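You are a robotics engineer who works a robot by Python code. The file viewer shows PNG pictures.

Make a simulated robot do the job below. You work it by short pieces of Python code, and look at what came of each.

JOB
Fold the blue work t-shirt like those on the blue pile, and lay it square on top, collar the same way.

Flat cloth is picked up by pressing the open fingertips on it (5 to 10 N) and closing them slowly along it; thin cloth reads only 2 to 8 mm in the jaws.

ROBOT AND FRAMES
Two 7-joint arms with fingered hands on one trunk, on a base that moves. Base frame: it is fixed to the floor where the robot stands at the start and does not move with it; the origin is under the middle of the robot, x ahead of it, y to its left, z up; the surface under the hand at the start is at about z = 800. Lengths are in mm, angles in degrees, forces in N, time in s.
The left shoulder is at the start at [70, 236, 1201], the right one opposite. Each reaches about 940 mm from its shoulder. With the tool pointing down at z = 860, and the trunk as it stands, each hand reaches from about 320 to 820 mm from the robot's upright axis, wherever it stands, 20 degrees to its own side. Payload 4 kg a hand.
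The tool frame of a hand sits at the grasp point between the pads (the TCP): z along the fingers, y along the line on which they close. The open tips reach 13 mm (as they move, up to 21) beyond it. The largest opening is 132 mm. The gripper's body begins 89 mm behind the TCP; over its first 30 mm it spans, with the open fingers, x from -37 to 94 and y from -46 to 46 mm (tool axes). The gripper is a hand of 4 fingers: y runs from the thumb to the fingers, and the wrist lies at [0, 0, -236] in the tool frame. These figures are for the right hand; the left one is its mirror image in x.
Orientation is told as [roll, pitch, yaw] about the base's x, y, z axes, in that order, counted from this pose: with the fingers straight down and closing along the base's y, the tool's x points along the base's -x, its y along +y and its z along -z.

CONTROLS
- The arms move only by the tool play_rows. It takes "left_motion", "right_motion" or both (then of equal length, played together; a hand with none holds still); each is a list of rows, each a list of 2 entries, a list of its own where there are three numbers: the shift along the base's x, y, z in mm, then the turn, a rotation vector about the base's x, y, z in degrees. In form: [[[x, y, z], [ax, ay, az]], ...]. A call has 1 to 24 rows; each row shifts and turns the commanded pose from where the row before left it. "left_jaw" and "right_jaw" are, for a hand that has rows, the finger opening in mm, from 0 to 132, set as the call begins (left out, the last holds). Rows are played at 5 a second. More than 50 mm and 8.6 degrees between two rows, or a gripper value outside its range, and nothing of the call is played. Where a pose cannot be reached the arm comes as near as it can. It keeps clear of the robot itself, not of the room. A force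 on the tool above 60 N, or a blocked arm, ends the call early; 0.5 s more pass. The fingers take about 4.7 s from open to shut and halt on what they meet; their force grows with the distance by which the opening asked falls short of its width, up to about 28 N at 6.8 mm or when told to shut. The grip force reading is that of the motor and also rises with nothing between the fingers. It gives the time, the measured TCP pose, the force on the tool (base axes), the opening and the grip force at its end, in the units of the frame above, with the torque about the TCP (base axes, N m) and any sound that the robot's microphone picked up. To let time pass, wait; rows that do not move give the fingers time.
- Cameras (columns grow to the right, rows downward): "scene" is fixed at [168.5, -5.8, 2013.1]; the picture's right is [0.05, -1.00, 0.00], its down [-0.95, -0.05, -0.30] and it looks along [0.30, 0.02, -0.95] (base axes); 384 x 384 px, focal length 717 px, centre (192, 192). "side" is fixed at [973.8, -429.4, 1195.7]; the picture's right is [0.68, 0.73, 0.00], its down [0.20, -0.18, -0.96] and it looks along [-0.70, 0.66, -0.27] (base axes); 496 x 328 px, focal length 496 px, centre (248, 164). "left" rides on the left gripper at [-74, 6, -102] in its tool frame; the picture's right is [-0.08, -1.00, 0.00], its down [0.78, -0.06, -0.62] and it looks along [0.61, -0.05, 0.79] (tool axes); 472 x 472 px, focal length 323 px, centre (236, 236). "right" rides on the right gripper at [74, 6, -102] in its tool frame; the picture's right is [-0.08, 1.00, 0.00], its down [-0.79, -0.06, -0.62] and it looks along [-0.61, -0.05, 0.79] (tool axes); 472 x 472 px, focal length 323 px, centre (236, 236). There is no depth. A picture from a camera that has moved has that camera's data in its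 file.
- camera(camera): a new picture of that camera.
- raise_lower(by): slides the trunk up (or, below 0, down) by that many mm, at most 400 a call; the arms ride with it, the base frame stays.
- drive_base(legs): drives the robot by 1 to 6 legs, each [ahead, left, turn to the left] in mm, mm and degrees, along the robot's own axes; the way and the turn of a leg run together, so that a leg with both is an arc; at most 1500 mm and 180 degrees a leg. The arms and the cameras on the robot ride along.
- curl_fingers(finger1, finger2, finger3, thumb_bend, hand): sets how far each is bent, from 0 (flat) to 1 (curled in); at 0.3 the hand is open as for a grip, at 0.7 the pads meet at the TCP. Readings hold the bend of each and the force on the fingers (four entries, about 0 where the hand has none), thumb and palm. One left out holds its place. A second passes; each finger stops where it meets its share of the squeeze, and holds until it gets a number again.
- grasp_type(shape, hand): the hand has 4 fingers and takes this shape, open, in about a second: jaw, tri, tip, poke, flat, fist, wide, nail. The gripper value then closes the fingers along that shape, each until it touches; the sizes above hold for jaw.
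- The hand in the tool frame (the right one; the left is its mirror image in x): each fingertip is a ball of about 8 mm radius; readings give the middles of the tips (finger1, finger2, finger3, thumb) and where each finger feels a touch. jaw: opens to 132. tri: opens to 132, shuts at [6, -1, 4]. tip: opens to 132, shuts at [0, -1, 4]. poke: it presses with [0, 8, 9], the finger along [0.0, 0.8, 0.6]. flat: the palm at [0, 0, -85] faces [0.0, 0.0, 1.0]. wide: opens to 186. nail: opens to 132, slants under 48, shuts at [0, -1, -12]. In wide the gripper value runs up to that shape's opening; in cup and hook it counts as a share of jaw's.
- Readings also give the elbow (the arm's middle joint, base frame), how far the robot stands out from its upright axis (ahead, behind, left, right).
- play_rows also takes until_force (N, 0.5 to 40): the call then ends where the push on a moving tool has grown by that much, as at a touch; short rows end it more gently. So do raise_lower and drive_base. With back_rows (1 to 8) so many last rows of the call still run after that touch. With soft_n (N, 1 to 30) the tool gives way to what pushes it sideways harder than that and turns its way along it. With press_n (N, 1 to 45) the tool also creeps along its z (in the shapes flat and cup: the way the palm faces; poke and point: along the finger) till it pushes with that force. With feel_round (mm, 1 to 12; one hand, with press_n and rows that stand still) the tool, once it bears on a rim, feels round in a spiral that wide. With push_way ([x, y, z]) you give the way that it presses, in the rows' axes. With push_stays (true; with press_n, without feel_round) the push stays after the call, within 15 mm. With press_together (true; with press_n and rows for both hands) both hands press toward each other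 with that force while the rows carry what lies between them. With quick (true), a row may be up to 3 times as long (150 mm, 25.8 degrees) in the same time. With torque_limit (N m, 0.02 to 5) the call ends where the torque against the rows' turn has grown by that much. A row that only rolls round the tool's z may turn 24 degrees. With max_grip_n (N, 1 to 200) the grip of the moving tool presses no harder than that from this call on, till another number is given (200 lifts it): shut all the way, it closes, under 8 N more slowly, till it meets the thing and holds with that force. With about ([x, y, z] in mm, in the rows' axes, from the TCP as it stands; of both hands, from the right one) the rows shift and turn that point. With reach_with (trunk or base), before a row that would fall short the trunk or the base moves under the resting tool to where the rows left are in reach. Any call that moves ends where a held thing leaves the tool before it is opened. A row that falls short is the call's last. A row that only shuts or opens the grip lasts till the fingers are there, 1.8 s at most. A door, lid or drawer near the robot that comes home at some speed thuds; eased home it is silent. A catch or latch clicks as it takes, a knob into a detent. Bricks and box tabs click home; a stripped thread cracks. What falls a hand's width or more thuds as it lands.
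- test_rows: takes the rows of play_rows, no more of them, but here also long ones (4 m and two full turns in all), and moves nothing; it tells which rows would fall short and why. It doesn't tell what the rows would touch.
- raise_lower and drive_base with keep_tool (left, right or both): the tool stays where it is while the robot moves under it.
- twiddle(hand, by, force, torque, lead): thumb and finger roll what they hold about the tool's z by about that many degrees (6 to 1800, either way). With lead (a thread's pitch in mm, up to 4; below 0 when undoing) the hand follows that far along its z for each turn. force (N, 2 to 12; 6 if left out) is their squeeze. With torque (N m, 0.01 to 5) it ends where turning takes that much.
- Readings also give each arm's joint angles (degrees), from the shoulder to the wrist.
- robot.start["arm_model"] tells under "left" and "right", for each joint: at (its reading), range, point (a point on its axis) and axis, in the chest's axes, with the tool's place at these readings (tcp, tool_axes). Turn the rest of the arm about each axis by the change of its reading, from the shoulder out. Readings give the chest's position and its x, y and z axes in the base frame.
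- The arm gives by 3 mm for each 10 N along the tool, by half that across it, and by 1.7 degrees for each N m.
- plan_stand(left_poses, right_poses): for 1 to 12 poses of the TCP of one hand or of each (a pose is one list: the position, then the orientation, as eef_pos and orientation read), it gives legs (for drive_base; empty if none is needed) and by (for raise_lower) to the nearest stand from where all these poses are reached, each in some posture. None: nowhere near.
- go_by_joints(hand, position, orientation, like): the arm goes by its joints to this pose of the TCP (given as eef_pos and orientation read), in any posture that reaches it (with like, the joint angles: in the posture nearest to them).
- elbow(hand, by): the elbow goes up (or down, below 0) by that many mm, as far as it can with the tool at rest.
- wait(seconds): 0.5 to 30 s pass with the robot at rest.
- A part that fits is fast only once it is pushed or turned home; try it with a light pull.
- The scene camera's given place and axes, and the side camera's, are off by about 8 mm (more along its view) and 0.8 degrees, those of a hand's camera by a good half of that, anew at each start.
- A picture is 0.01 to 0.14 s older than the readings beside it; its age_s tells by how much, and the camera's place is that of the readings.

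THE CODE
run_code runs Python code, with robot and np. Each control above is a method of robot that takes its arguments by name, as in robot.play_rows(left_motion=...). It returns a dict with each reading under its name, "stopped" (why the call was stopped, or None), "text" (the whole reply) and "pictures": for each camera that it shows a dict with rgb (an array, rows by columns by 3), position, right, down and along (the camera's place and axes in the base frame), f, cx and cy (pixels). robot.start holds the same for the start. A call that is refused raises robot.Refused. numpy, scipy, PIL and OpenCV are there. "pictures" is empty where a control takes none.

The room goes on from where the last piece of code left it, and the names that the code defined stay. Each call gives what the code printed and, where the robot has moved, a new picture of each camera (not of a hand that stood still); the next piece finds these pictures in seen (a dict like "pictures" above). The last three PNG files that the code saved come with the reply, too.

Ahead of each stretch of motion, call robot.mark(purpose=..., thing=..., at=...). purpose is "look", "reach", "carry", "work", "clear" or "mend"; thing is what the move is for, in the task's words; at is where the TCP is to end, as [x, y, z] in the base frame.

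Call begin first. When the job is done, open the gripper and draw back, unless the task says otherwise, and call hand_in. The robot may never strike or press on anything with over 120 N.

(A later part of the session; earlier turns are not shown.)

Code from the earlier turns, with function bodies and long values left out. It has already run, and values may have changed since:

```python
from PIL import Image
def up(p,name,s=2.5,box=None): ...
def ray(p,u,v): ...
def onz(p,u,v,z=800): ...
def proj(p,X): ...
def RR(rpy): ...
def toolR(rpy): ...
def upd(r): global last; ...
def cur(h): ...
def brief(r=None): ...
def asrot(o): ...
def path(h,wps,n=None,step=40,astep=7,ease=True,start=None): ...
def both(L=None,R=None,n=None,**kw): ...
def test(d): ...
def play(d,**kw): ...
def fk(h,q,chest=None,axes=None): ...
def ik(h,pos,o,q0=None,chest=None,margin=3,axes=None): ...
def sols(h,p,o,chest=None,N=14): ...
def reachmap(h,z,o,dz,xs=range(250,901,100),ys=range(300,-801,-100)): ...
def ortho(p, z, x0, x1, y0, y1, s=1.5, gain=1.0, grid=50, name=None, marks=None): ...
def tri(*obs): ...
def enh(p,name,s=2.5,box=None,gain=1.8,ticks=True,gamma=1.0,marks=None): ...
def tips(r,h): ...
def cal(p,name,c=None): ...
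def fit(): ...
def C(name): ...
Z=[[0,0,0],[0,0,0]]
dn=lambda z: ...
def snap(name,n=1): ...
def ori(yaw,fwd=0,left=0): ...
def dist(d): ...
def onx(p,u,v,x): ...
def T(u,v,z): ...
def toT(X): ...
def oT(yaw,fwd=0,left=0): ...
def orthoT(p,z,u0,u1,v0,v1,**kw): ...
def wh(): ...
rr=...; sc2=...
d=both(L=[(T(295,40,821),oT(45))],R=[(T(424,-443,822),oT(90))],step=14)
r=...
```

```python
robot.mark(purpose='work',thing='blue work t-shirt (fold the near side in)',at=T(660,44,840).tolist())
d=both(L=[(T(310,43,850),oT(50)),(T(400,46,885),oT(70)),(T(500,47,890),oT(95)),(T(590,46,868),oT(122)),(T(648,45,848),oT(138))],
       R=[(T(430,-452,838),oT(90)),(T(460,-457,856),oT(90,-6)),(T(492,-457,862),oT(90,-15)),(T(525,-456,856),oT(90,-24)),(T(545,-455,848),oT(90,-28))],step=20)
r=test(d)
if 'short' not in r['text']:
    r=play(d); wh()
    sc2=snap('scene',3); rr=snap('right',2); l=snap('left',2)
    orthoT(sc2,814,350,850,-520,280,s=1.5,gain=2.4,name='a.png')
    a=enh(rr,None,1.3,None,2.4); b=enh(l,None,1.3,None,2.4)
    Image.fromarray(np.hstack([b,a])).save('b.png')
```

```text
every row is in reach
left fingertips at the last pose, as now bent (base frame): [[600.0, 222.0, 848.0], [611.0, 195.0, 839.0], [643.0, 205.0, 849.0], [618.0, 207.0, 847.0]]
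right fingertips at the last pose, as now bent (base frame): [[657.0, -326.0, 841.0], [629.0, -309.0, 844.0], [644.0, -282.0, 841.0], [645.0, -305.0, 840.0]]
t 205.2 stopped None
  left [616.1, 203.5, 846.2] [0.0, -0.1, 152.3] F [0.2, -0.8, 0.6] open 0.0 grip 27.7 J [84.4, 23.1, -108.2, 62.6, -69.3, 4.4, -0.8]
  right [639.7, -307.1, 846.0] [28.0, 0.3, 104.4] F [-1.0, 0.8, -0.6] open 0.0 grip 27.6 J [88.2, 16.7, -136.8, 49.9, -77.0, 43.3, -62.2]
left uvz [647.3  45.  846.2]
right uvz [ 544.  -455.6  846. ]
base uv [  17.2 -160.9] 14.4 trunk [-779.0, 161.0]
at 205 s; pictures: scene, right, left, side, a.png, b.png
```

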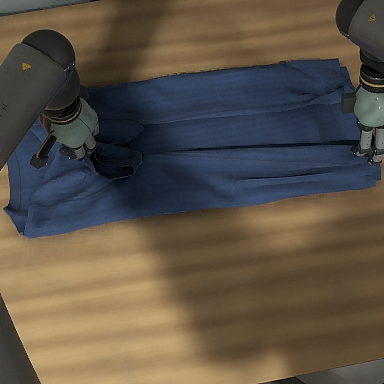

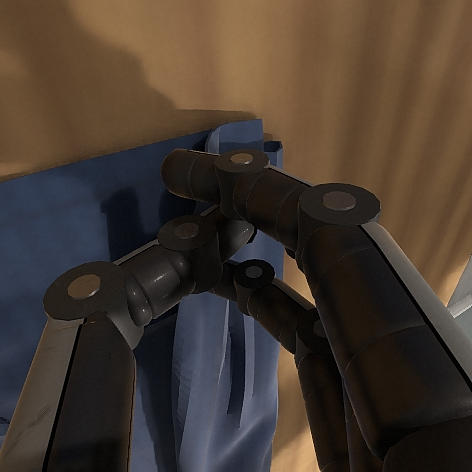

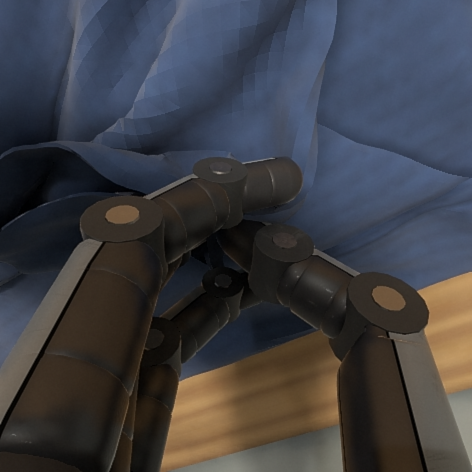

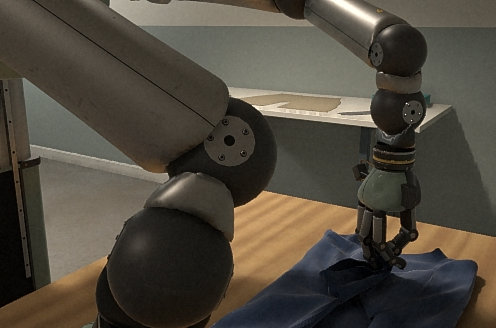

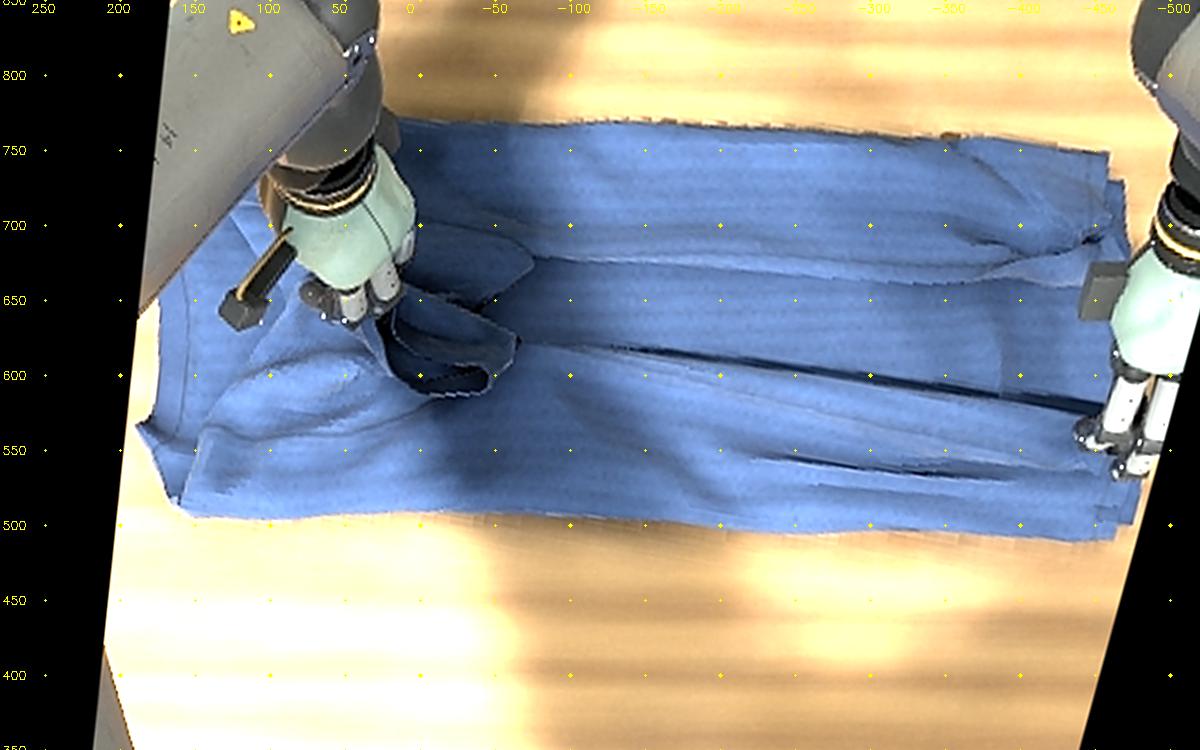

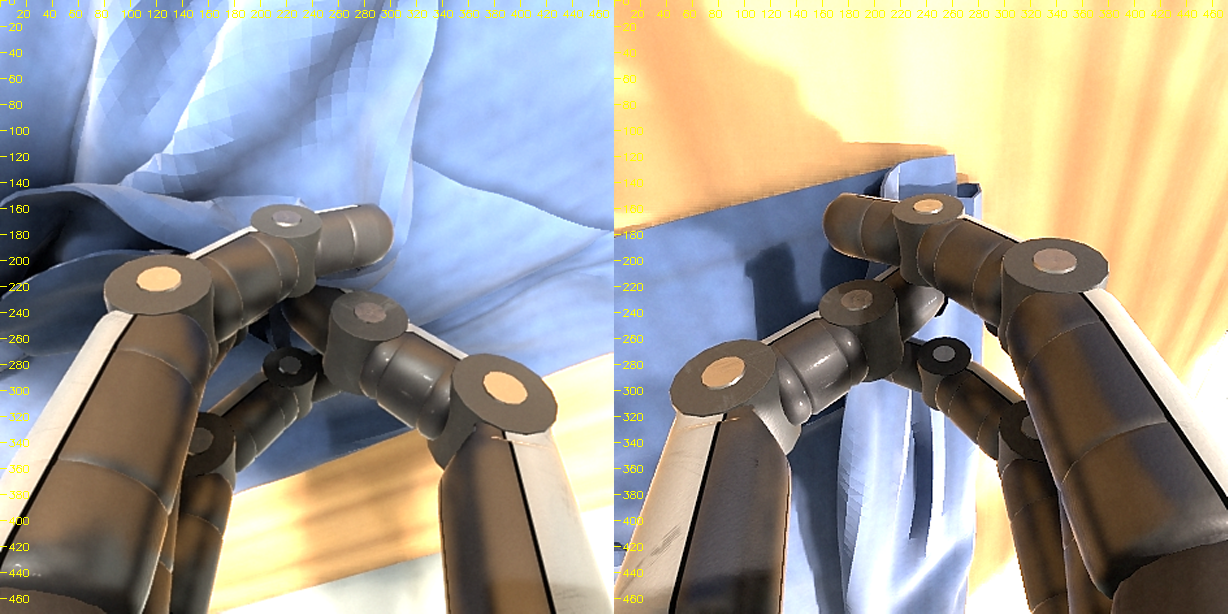

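```python
d=both(L=[(T(642,45,835),None)],R=[(T(542,-455,837),None)],step=6)
r=play(d)
robot.mark(purpose='clear',thing='blue work t-shirt',at=T(660,60,920).tolist())
r=play({'left_motion':[Z]*6,'right_motion':[Z]*6},left_jaw=38,right_jaw=36)
d=both(L=[(T(655,45,865),None),(T(650,110,950),oT(110,0))],R=[(T(565,-458,862),oT(90,-28)),(T(570,-460,950),oT(90,0))],step=22)
r=play(d); wh()
sc2=snap('scene',3); rr=snap('right',2); l=snap('left',2); sd=snap('side',4)
orthoT(sc2,814,350,850,-520,280,s=1.5,gain=2.4,name='a.png')
a=enh(rr,None,1.3,None,2.4); b=enh(l,None,1.3,None,2.4)
Image.fromarray(np.hstack([b,a])).save('b.png')
enh(sd,'c.png',4,(190,200,496,328),3.4)
```

```text
t 207.3 stopped None
  left [610.9, 202.2, 836.0] [0.0, -0.1, 152.3] F [0.2, -0.5, 0.7] open 0.0 grip 27.5 J [83.4, 23.6, -108.2, 63.5, -68.5, 3.5, -0.4]
  right [637.3, -306.8, 836.5] [28.1, 0.2, 104.3] F [-0.6, 0.9, -0.6] open 0.0 grip 27.4 J [87.2, 16.4, -136.8, 49.3, -76.3, 43.0, -61.9]
t 209.6 stopped None
  left [610.9, 202.3, 835.9] [0.0, -0.1, 152.3] F [0.1, -0.2, 0.6] open 30.2 grip 0.6 J [83.4, 23.6, -108.2, 63.5, -68.5, 3.5, -0.4]
  right [637.3, -306.9, 836.5] [28.1, 0.3, 104.3] F [-0.6, 0.3, -0.5] open 37.0 grip 0.1 J [87.2, 16.4, -136.8, 49.3, -76.3, 43.0, -61.9]
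t 212.5 stopped None
  left [602.4, 266.6, 949.7] [0.1, 0.1, 124.2] F [0.0, -0.3, 0.7] open 37.4 grip 0.0 J [99.7, 31.3, -116.2, 71.8, -72.2, 14.3, -29.3]
  right [665.7, -304.7, 950.0] [0.2, 0.0, 104.4] F [-0.5, 0.3, -0.9] open 37.0 grip 0.0 J [105.9, 44.2, -120.9, 95.0, -69.5, 9.6, -40.7]
left uvz [649.6 109.5 949.7]
right uvz [ 569.8 -459.7  950. ]
base uv [  17.2 -160.9] 14.4 trunk [-779.0, 161.0]
at 213 s; pictures: scene, right, left, side, a.png, b.png, c.png
```

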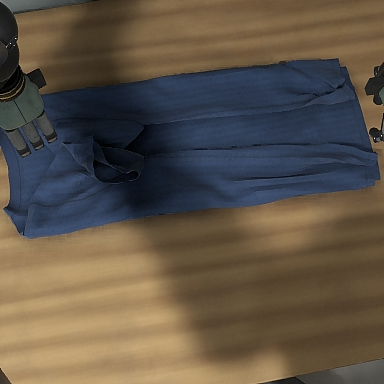

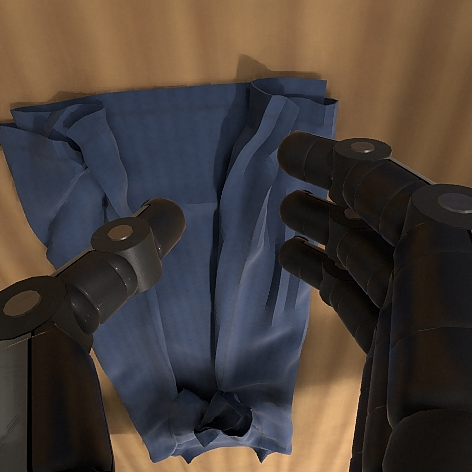

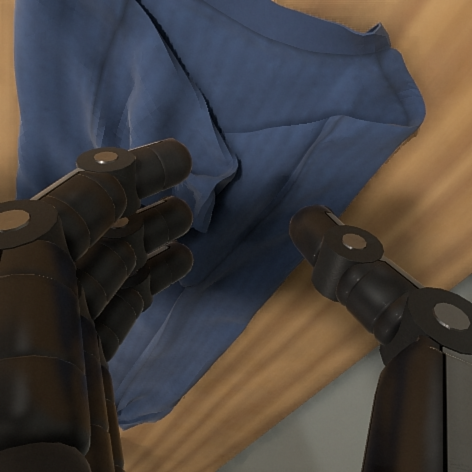

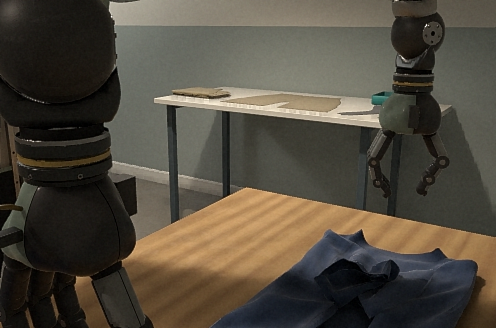

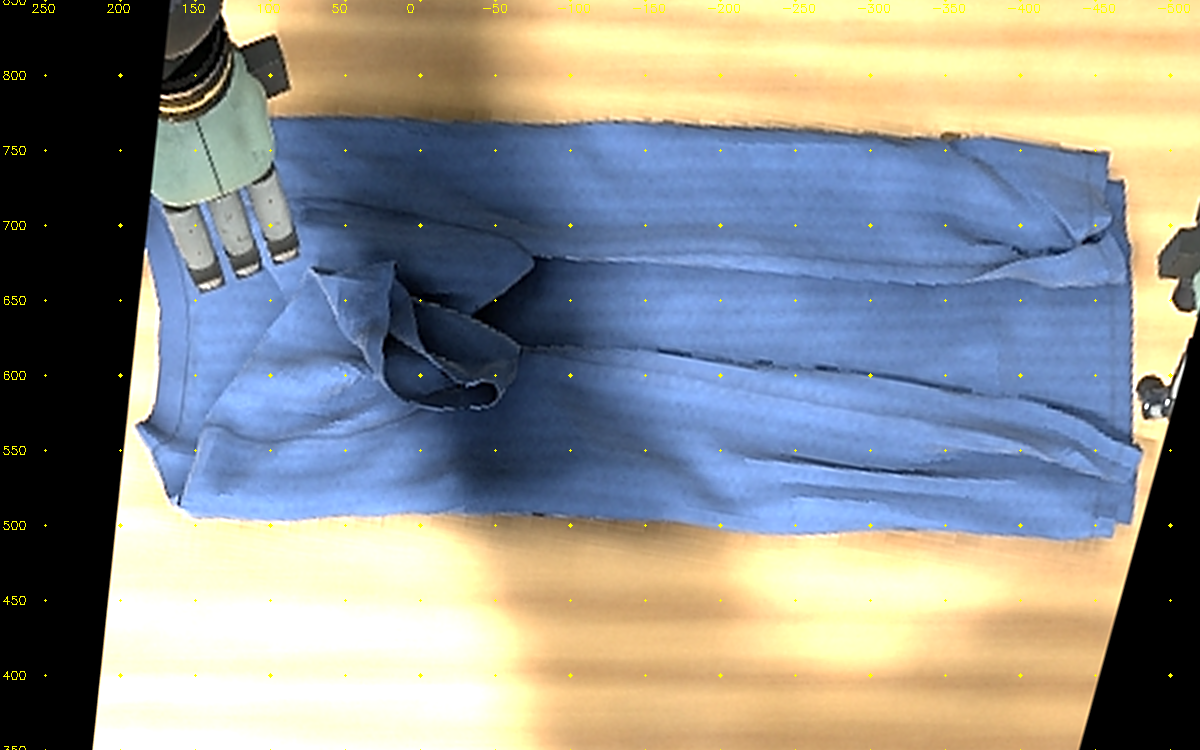

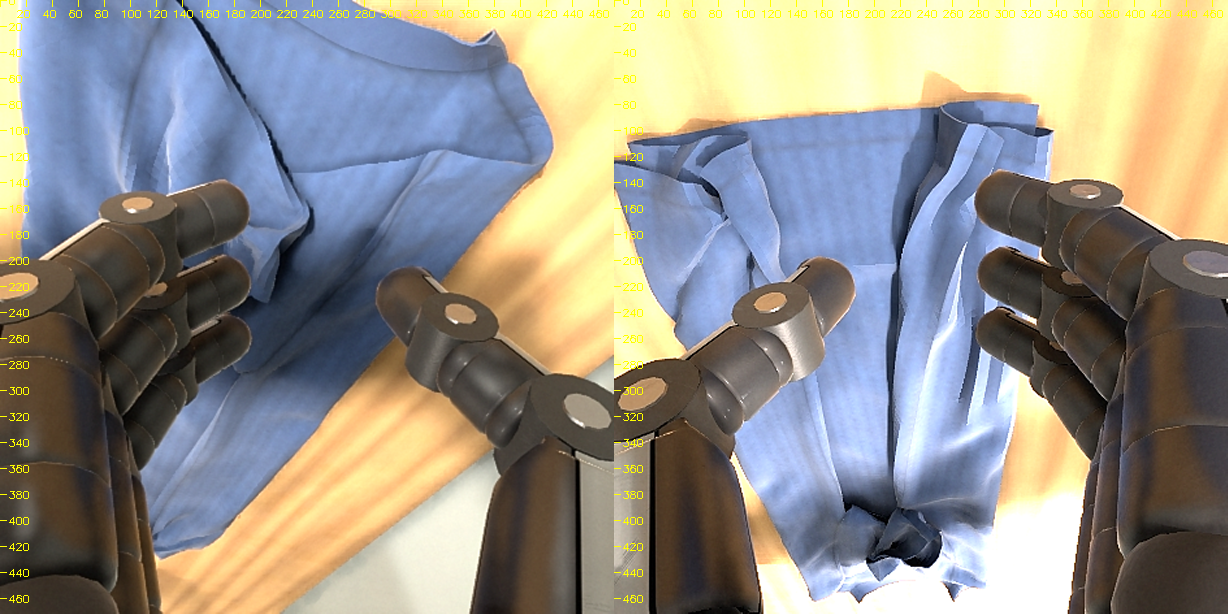

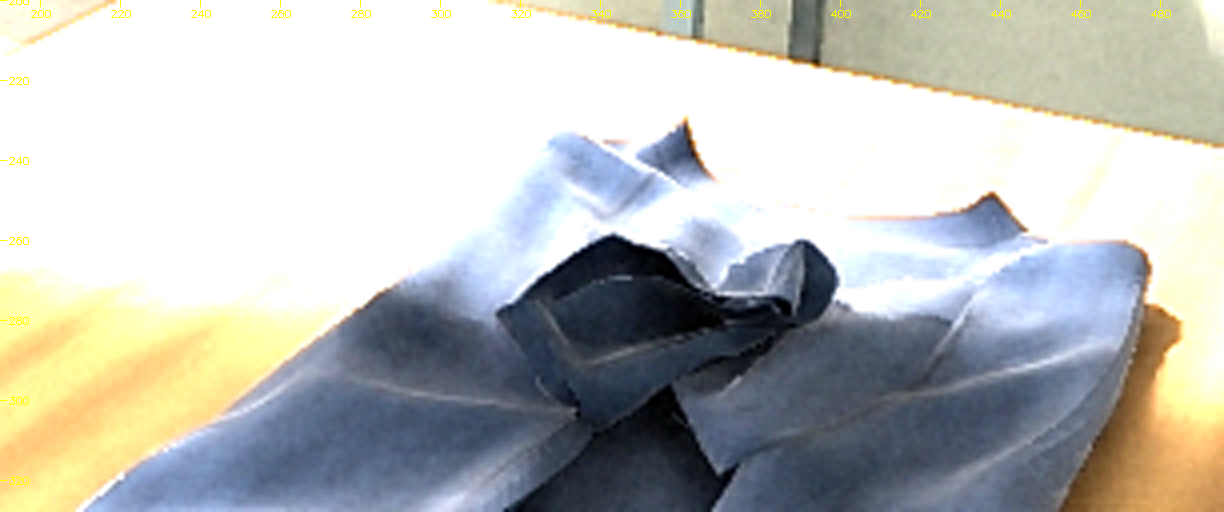

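```python
d=both(L=[(T(560,20,900),oT(80)),(T(548,-3,845),oT(72)),(T(590,-15,836),oT(72)),(T(690,-42,834),oT(72,4)),(T(715,-45,870),oT(75,10)),(T(700,30,930),oT(85,8))],step=22)
r=test(d)
if 'short' not in r['text']:
    robot.mark(purpose='work',thing='blue work t-shirt (smooth the curled cuff)',at=T(690,-42,834).tolist())
    r=play(d,left_jaw=25); wh()
    sc2=snap('scene',3); sd=snap('side',4); l=snap('left',2)
    orthoT(sc2,814,350,850,-520,280,s=1.5,gain=2.4,name='a.png')
    enh(sd,'c.png',4,(190,200,496,328),3.4)
```

```text
every row is in reach
left fingertips at the last pose, as now bent (base frame): [[642.0, 221.0, 921.0], [645.0, 198.0, 921.0], [649.0, 176.0, 920.0], [699.0, 207.0, 930.0]]
t 218.5 stopped None
  left [671.6, 201.9, 930.4] [-8.0, -1.0, 99.4] F [0.1, 0.1, 0.9] open 24.3 grip 0.1 J [97.4, 20.9, -117.4, 66.5, -64.1, 9.7, -46.9]
  right [665.8, -304.9, 950.0] [0.2, 0.0, 104.4] F [-0.9, 0.0, -0.7] open 37.0 grip 0.1 J [106.1, 44.3, -120.8, 95.1, -69.7, 9.7, -40.7]
left uvz [700.7  29.8 930.4]
right uvz [ 569.9 -459.9  950. ]
base uv [  17.2 -160.9] 14.4 trunk [-779.0, 161.0]
at 218 s; pictures: scene, left, side, a.png, c.png
```

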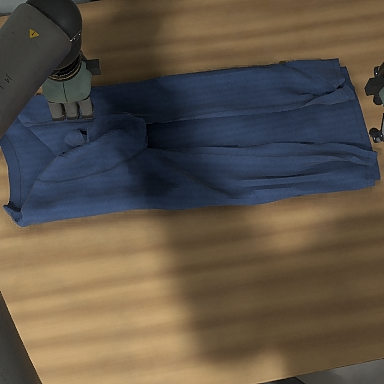

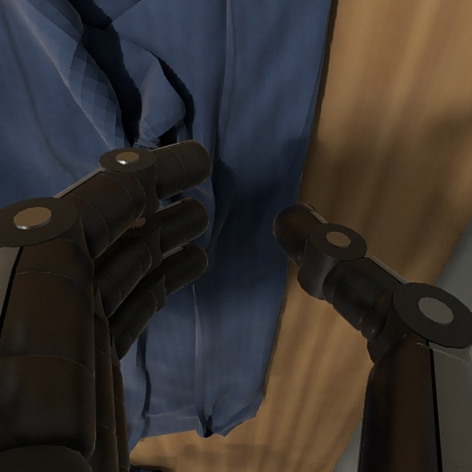

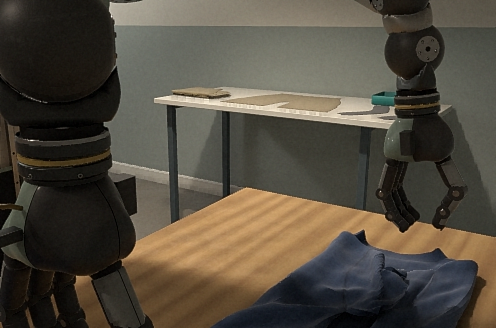

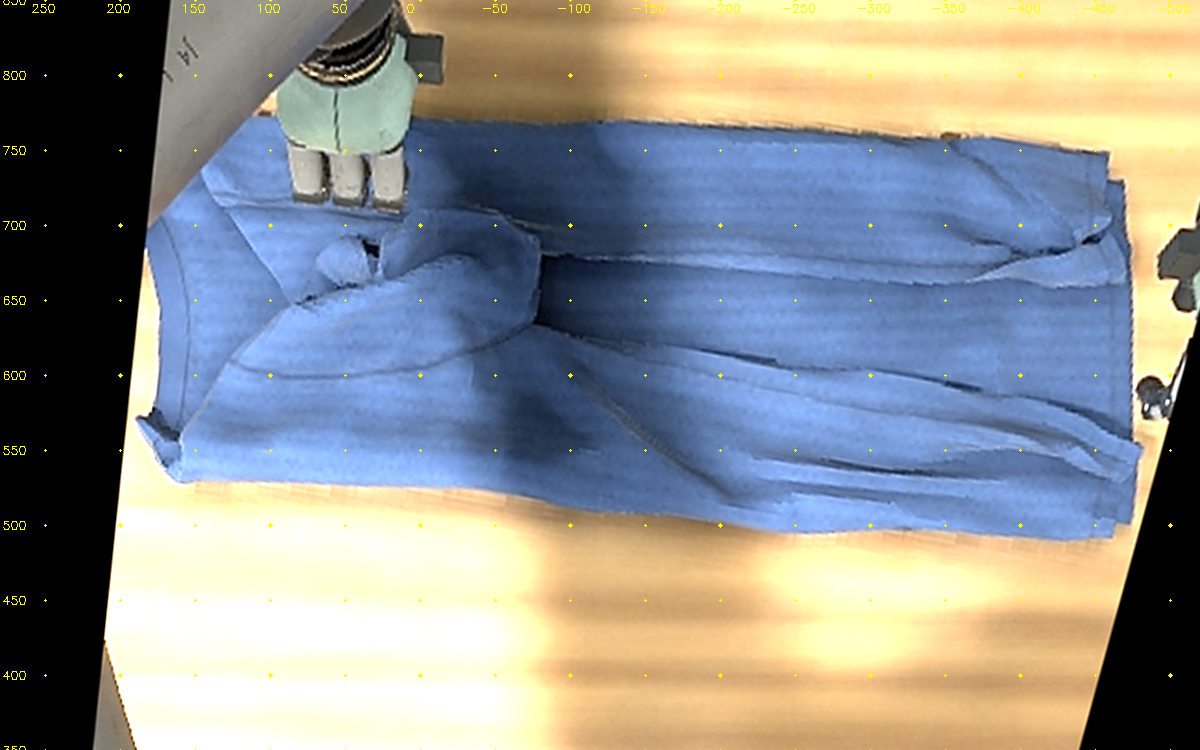

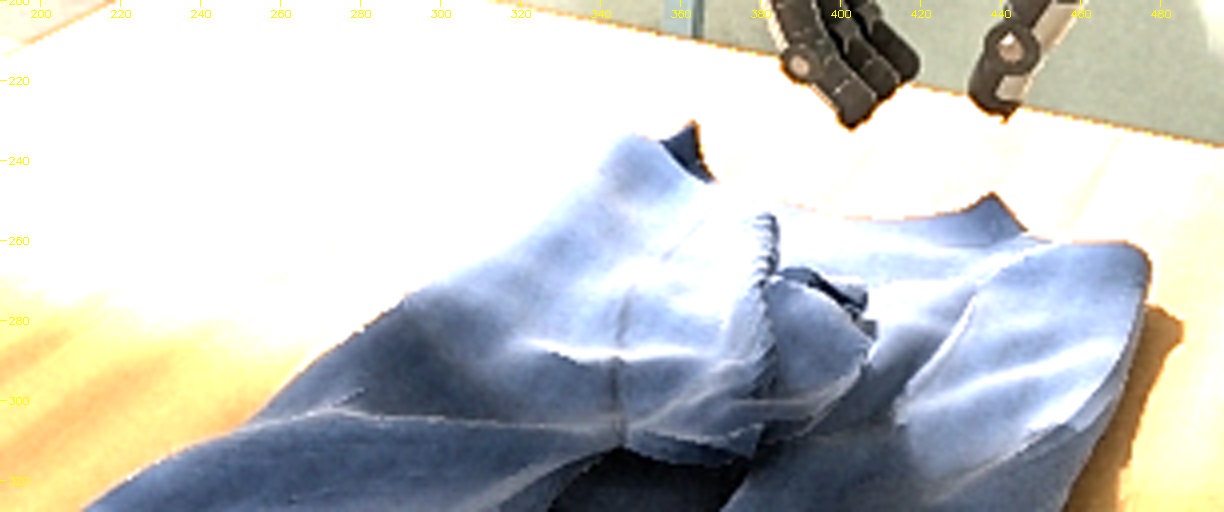

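```python
l=snap('left',5); sc2=snap('scene',6); sd=snap('side',6)
enh(l,'a.png',4,(0,0,280,250),2.8)
orthoT(sc2,822,500,790,-130,200,s=3.6,gain=2.8,name='b.png')
enh(sd,'c.png',8,(320,230,450,328),3.6)
```

```text
at 218 s; pictures: a.png, b.png, c.png
```

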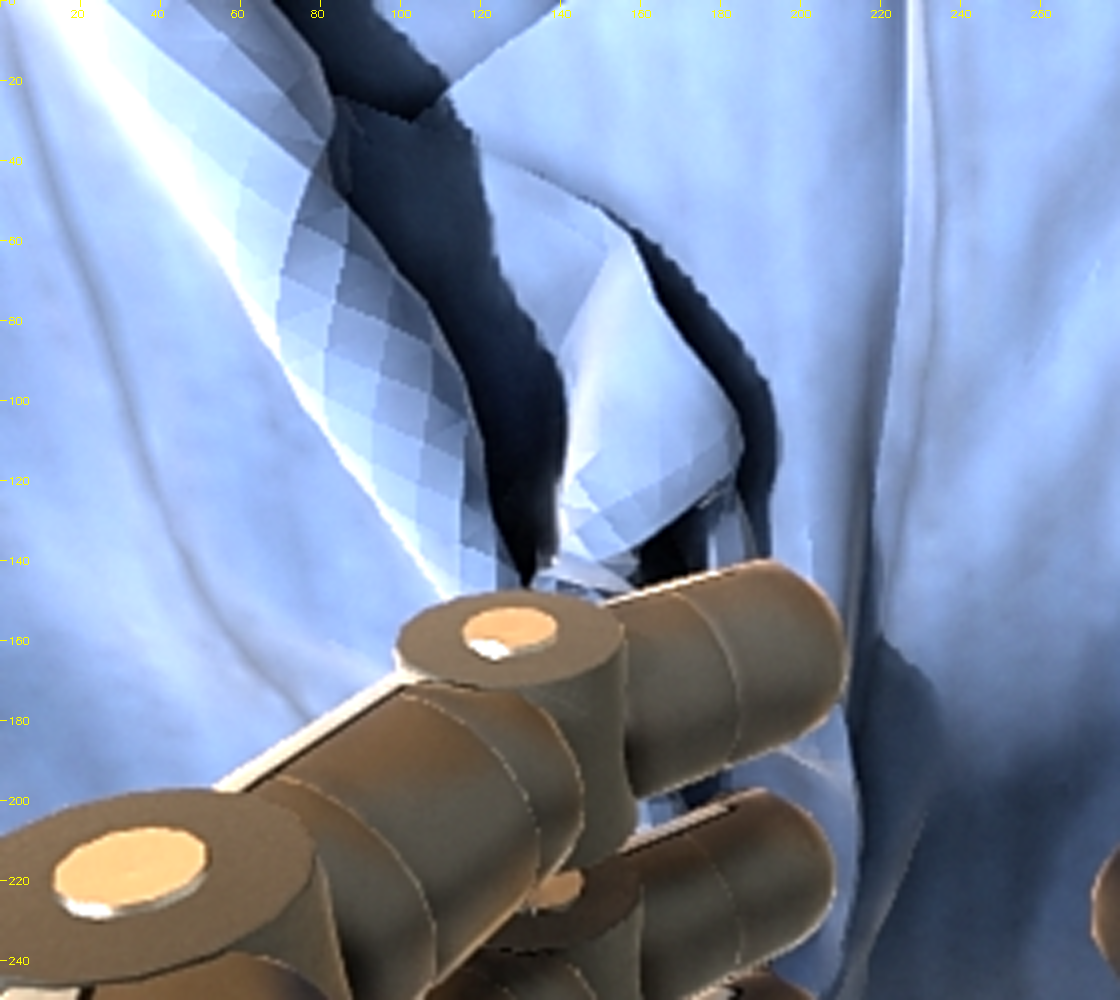

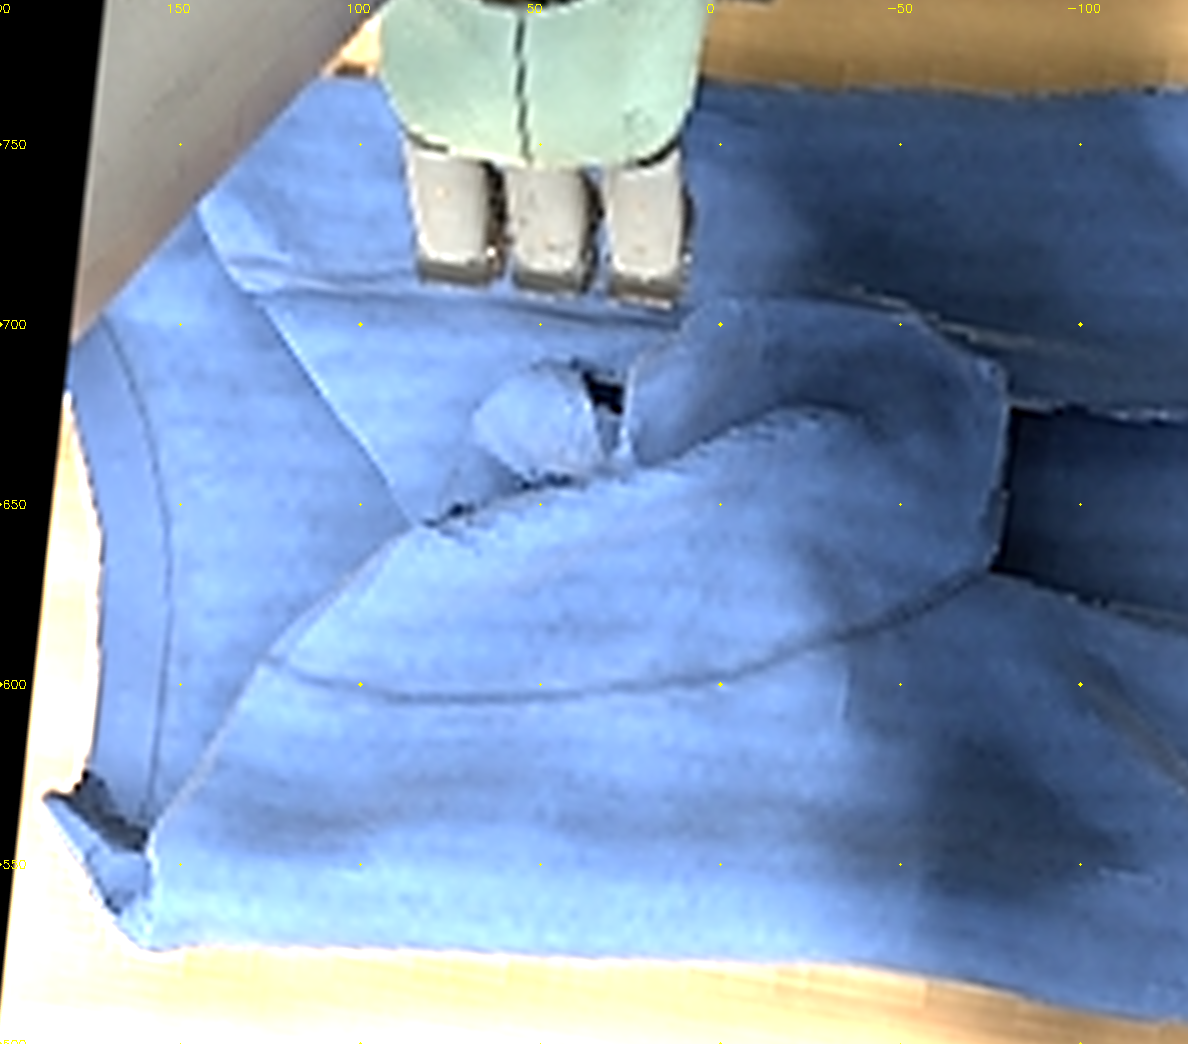

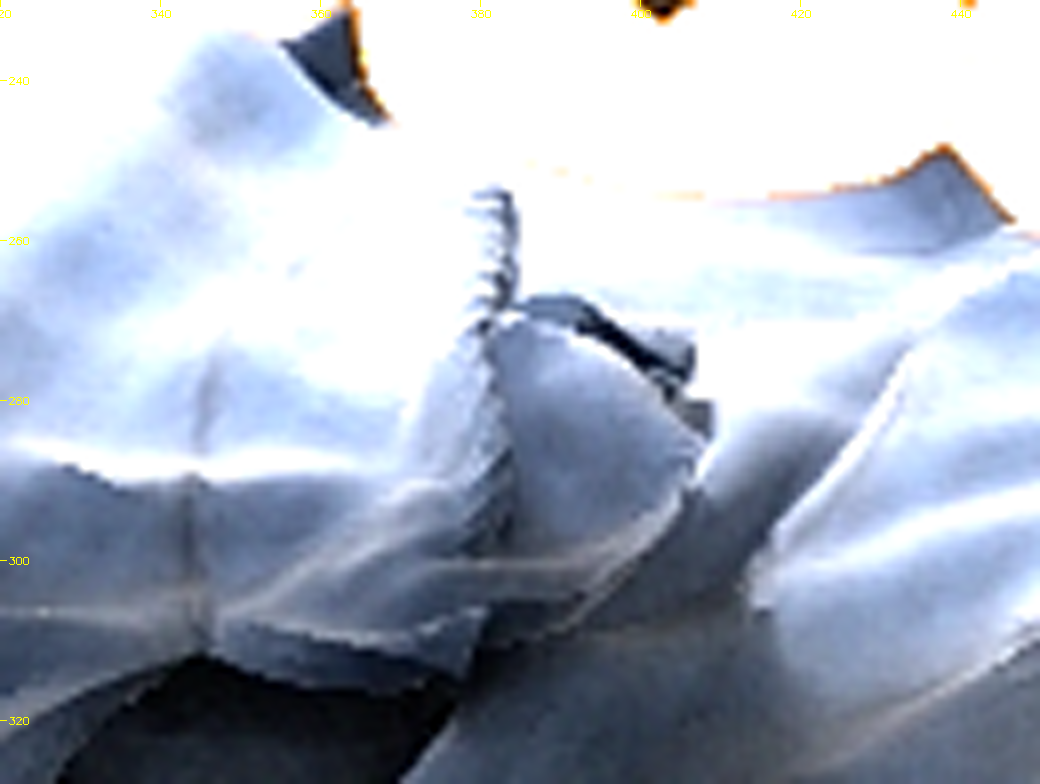

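```python
def trT(*obs):
    X,e=tri(*obs); return toT(X),e
def sp(p,u,v,z): return (p,*proj(p,T(u,v,z)))
print(trT(sp(sc2,632,-76,822),(sd,346,311)), trT(sp(sc2,644,82,822),(sd,382,254)), trT(sp(sc2,644,82,822),(l,82,30)))
d=both(L=[(T(625,105,900),oT(128)),(T(607,116,860),oT(140))],step=25)
r=test(d)
if 'short' not in r['text']:
    robot.mark(purpose='mend',thing='blue work t-shirt (near flap at the shoulder seam)',at=T(607,116,823).tolist())
    r=play(d,left_jaw=36); wh()
    l2=snap('left',3); enh(l2,'a.png',2.2,None,2.6,marks=[T(607,116,810),T(607,127,822)])
```

```text
(array([633.4, -76.1, 818.1]), [0.1, 0.1]) (array([634.6,  79.1, 840.7]), [1.9, 1.9]) (array([638.2,  82.7, 834.7]), [2.2, 2.2])
every row is in reach
left fingertips at the last pose, as now bent (base frame): [[530.0, 255.0, 855.0], [551.0, 245.0, 855.0], [571.0, 235.0, 855.0], [569.0, 282.0, 856.0]]
t 221.0 stopped None
  left [558.8, 262.5, 859.9] [-0.1, 0.1, 154.4] F [0.2, -0.2, 0.7] open 34.8 grip 0.1 J [87.7, 37.3, -109.8, 78.3, -68.6, 2.2, 1.9]
  right [665.7, -304.8, 949.5] [0.2, 0.0, 104.4] F [-0.6, 0.1, -1.0] open 37.0 grip 0.1 J [105.9, 44.2, -120.9, 94.9, -69.5, 9.6, -40.7]
left uvz [606.3 116.3 859.9]
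right uvz [ 569.8 -459.8  949.5]
base uv [  17.2 -160.9] 14.4 trunk [-779.0, 161.0]
at 221 s; pictures: scene, left, side, a.png
```

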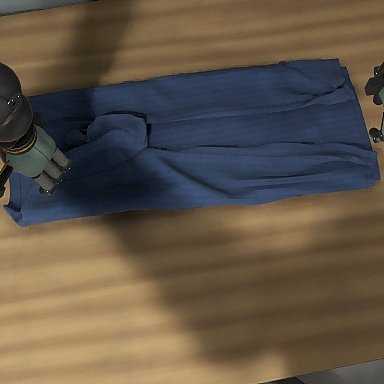

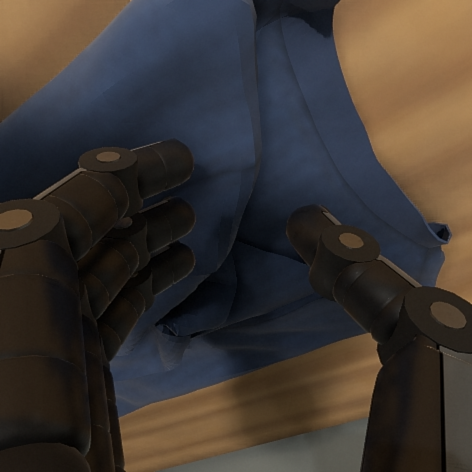

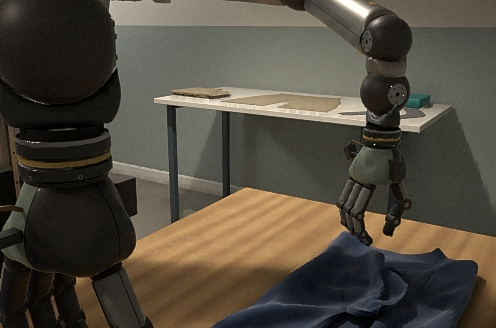

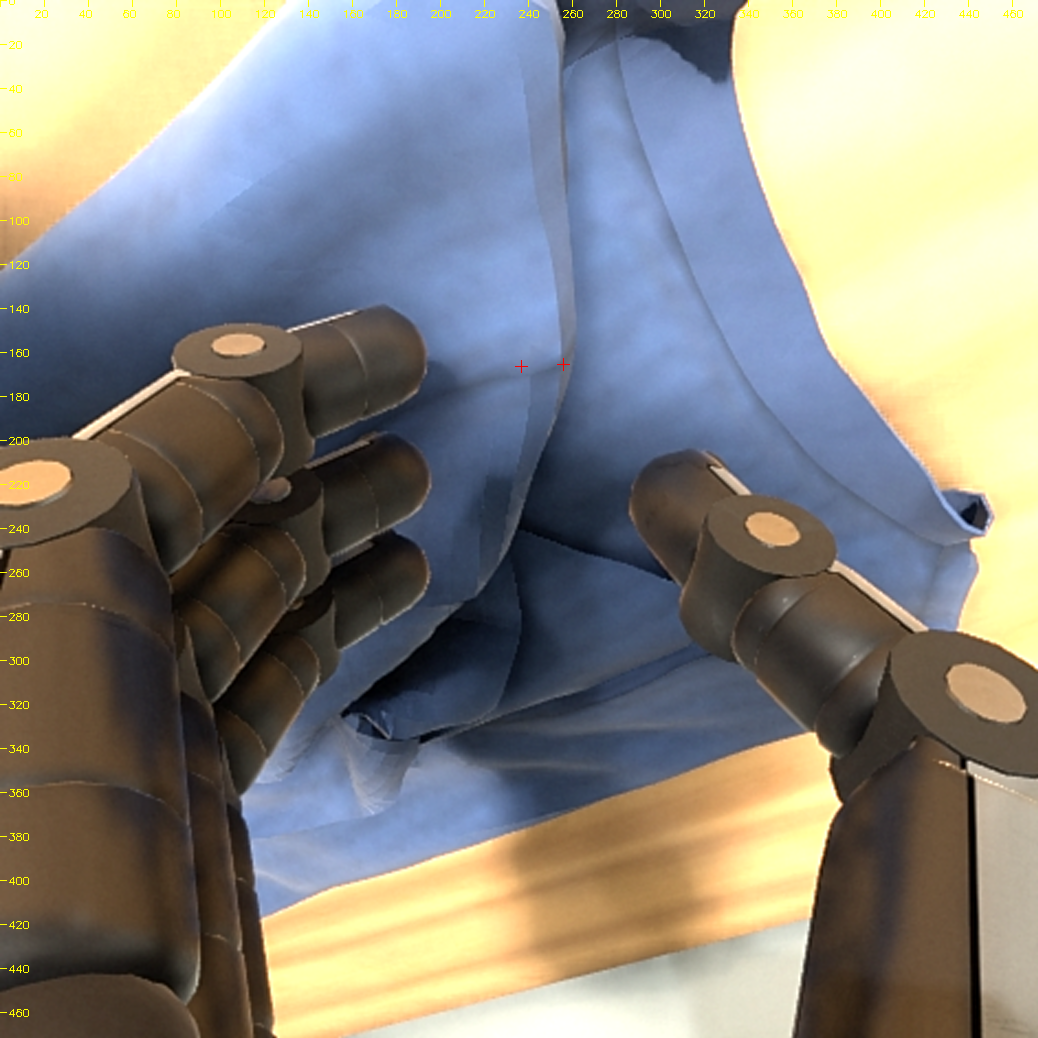

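```python
d=both(L=[(T(607,117,822),oT(140))],step=12)
r=play(d)
r=play({'left_motion':[Z]*9},left_jaw=0); print(r['left_fingertips'])
robot.mark(purpose='mend',thing='blue work t-shirt (widen the near fold)',at=T(556,122,830).tolist())
d=both(L=[(T(595,118,832),None),(T(556,122,832),None)],step=9)
r=play(d); wh()
sc2=snap('scene',3); sd=snap('side',4); l=snap('left',2)
orthoT(sc2,814,350,850,-520,280,s=1.5,gain=2.4,name='a.png')
enh(sd,'c.png',4,(190,200,496,328),3.4)
```

```text
t 222.7 stopped None
  left [559.5, 263.5, 821.9] [0.0, 0.1, 154.3] F [-0.3, 0.0, 0.6] open 34.8 grip 0.0 J [83.7, 35.5, -110.6, 74.0, -65.1, 1.4, -0.2]
  right [665.7, -304.8, 949.5] [0.2, 0.0, 104.4] F [-0.6, 0.2, -0.9] open 37.0 grip 0.0 J [105.9, 44.2, -120.9, 95.0, -69.5, 9.6, -40.7]
t 226.5 stopped None
  left [559.7, 263.5, 822.4] [0.0, 0.1, 154.3] F [-0.1, -0.2, 2.0] open 0.0 grip 28.1 J [83.8, 35.5, -110.6, 74.0, -65.1, 1.4, -0.2]
  right [665.7, -304.9, 949.5] [0.2, 0.0, 104.4] F [-0.3, 0.3, -0.9] open 37.0 grip 0.1 J [105.9, 44.2, -120.9, 94.9, -69.5, 9.6, -40.7]
[[-22.1, -11.6, -1.5], [0.1, 16.2, 10.6], [22.3, -11.8, -1.3], [0.5, 4.9, -0.3]]
t 228.6 stopped None
  left [508.5, 255.7, 831.8] [-0.1, 0.1, 154.4] F [0.1, -0.4, 0.7] open 0.0 grip 28.2 J [85.0, 43.2, -110.8, 89.0, -65.4, -3.5, 5.8]
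  right [665.6, -304.7, 949.6] [0.2, 0.0, 104.4] F [-0.4, 0.1, -1.0] open 37.0 grip 0.1 J [105.8, 44.2, -120.9, 94.8, -69.4, 9.5, -40.8]
left uvz [555.9 122.2 831.8]
right uvz [ 569.7 -459.7  949.6]
base uv [  17.2 -160.9] 14.4 trunk [-779.0, 161.0]
at 229 s; pictures: scene, left, side, a.png, c.png
```

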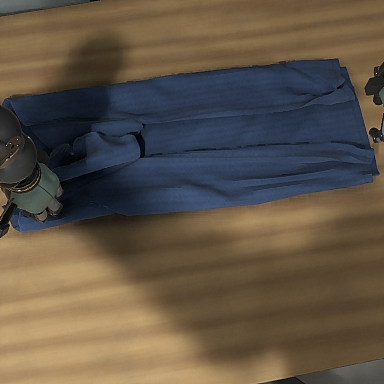

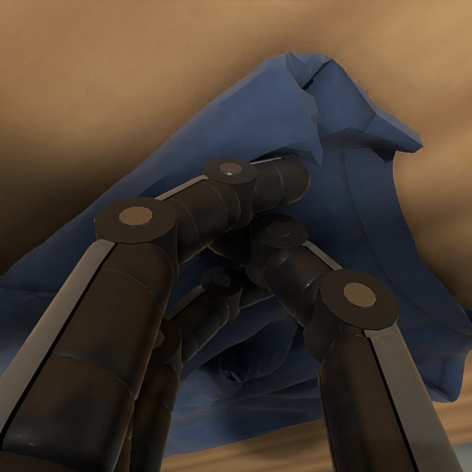

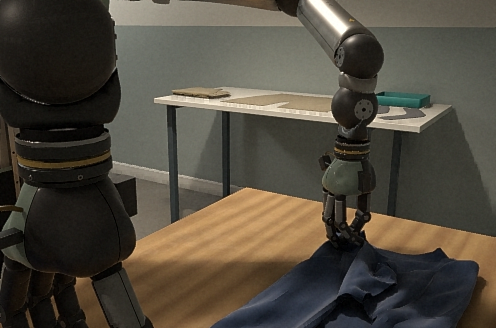

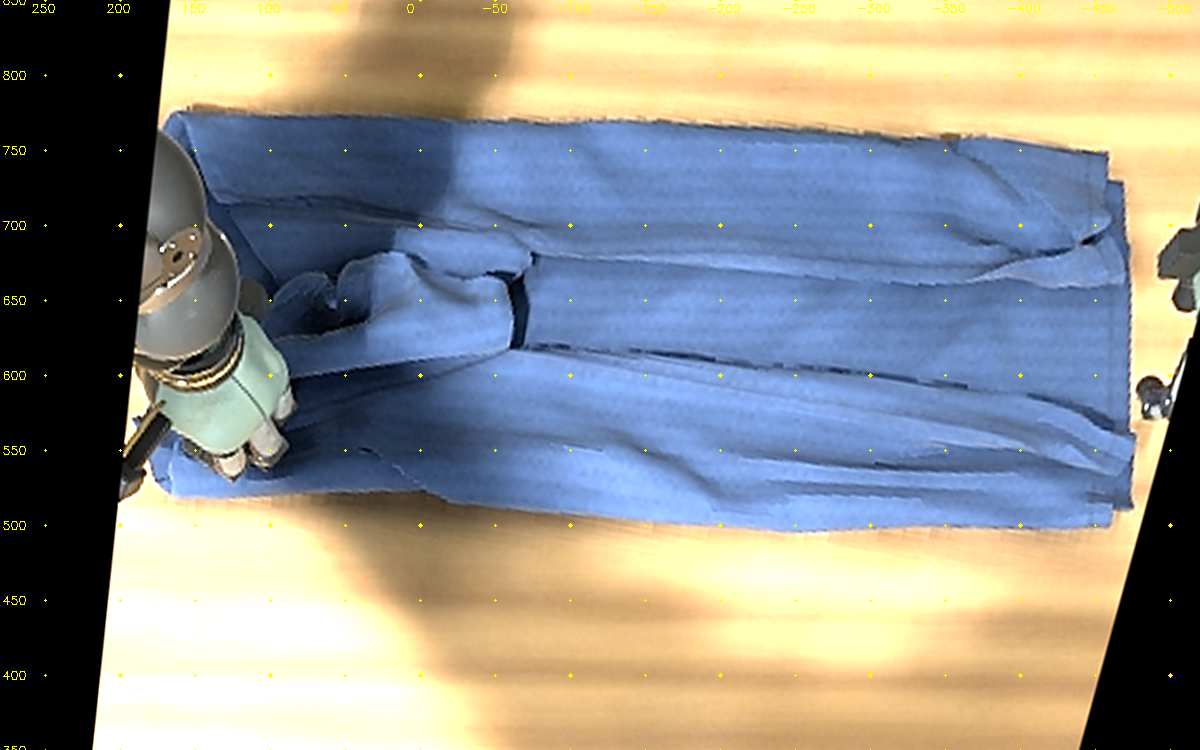

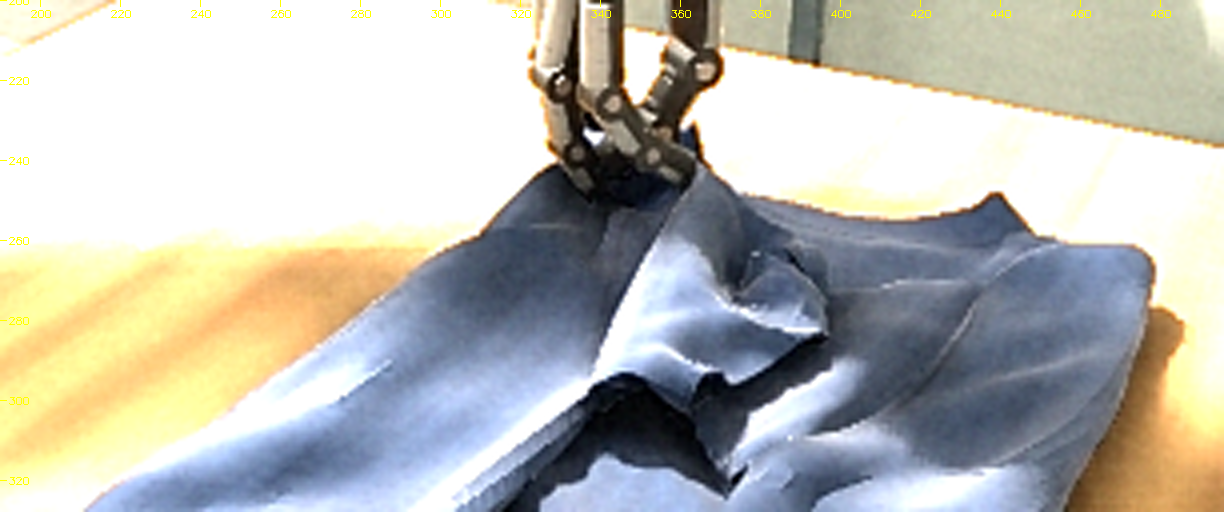

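```python
d=both(L=[(T(540,122,842),None),(T(512,122,842),None)],step=9)
r=play(d); wh()
sc2=snap('scene',3); sd=snap('side',4); l=snap('left',2)
orthoT(sc2,814,350,850,-520,280,s=1.5,gain=2.4,name='a.png')
orthoT(l,814,420,720,0,260,s=3,gain=2.6,name='b.png')
enh(sd,'c.png',4,(190,200,496,328),3.4)
```

```text
t 230.9 stopped None
  left [465.8, 243.9, 842.2] [-0.1, 0.1, 154.3] F [0.1, 0.2, 0.8] open 0.0 grip 28.2 J [85.4, 48.7, -110.1, 100.2, -67.0, -7.3, 10.6]
  right [665.6, -304.7, 949.5] [0.2, 0.0, 104.4] F [-0.4, 0.3, -0.8] open 37.0 grip 0.1 J [105.8, 44.2, -120.9, 94.8, -69.4, 9.6, -40.8]
left uvz [511.6 121.3 842.2]
right uvz [ 569.7 -459.7  949.5]
base uv [  17.2 -160.9] 14.4 trunk [-779.0, 161.0]
at 231 s; pictures: scene, left, side, a.png, b.png, c.png
```

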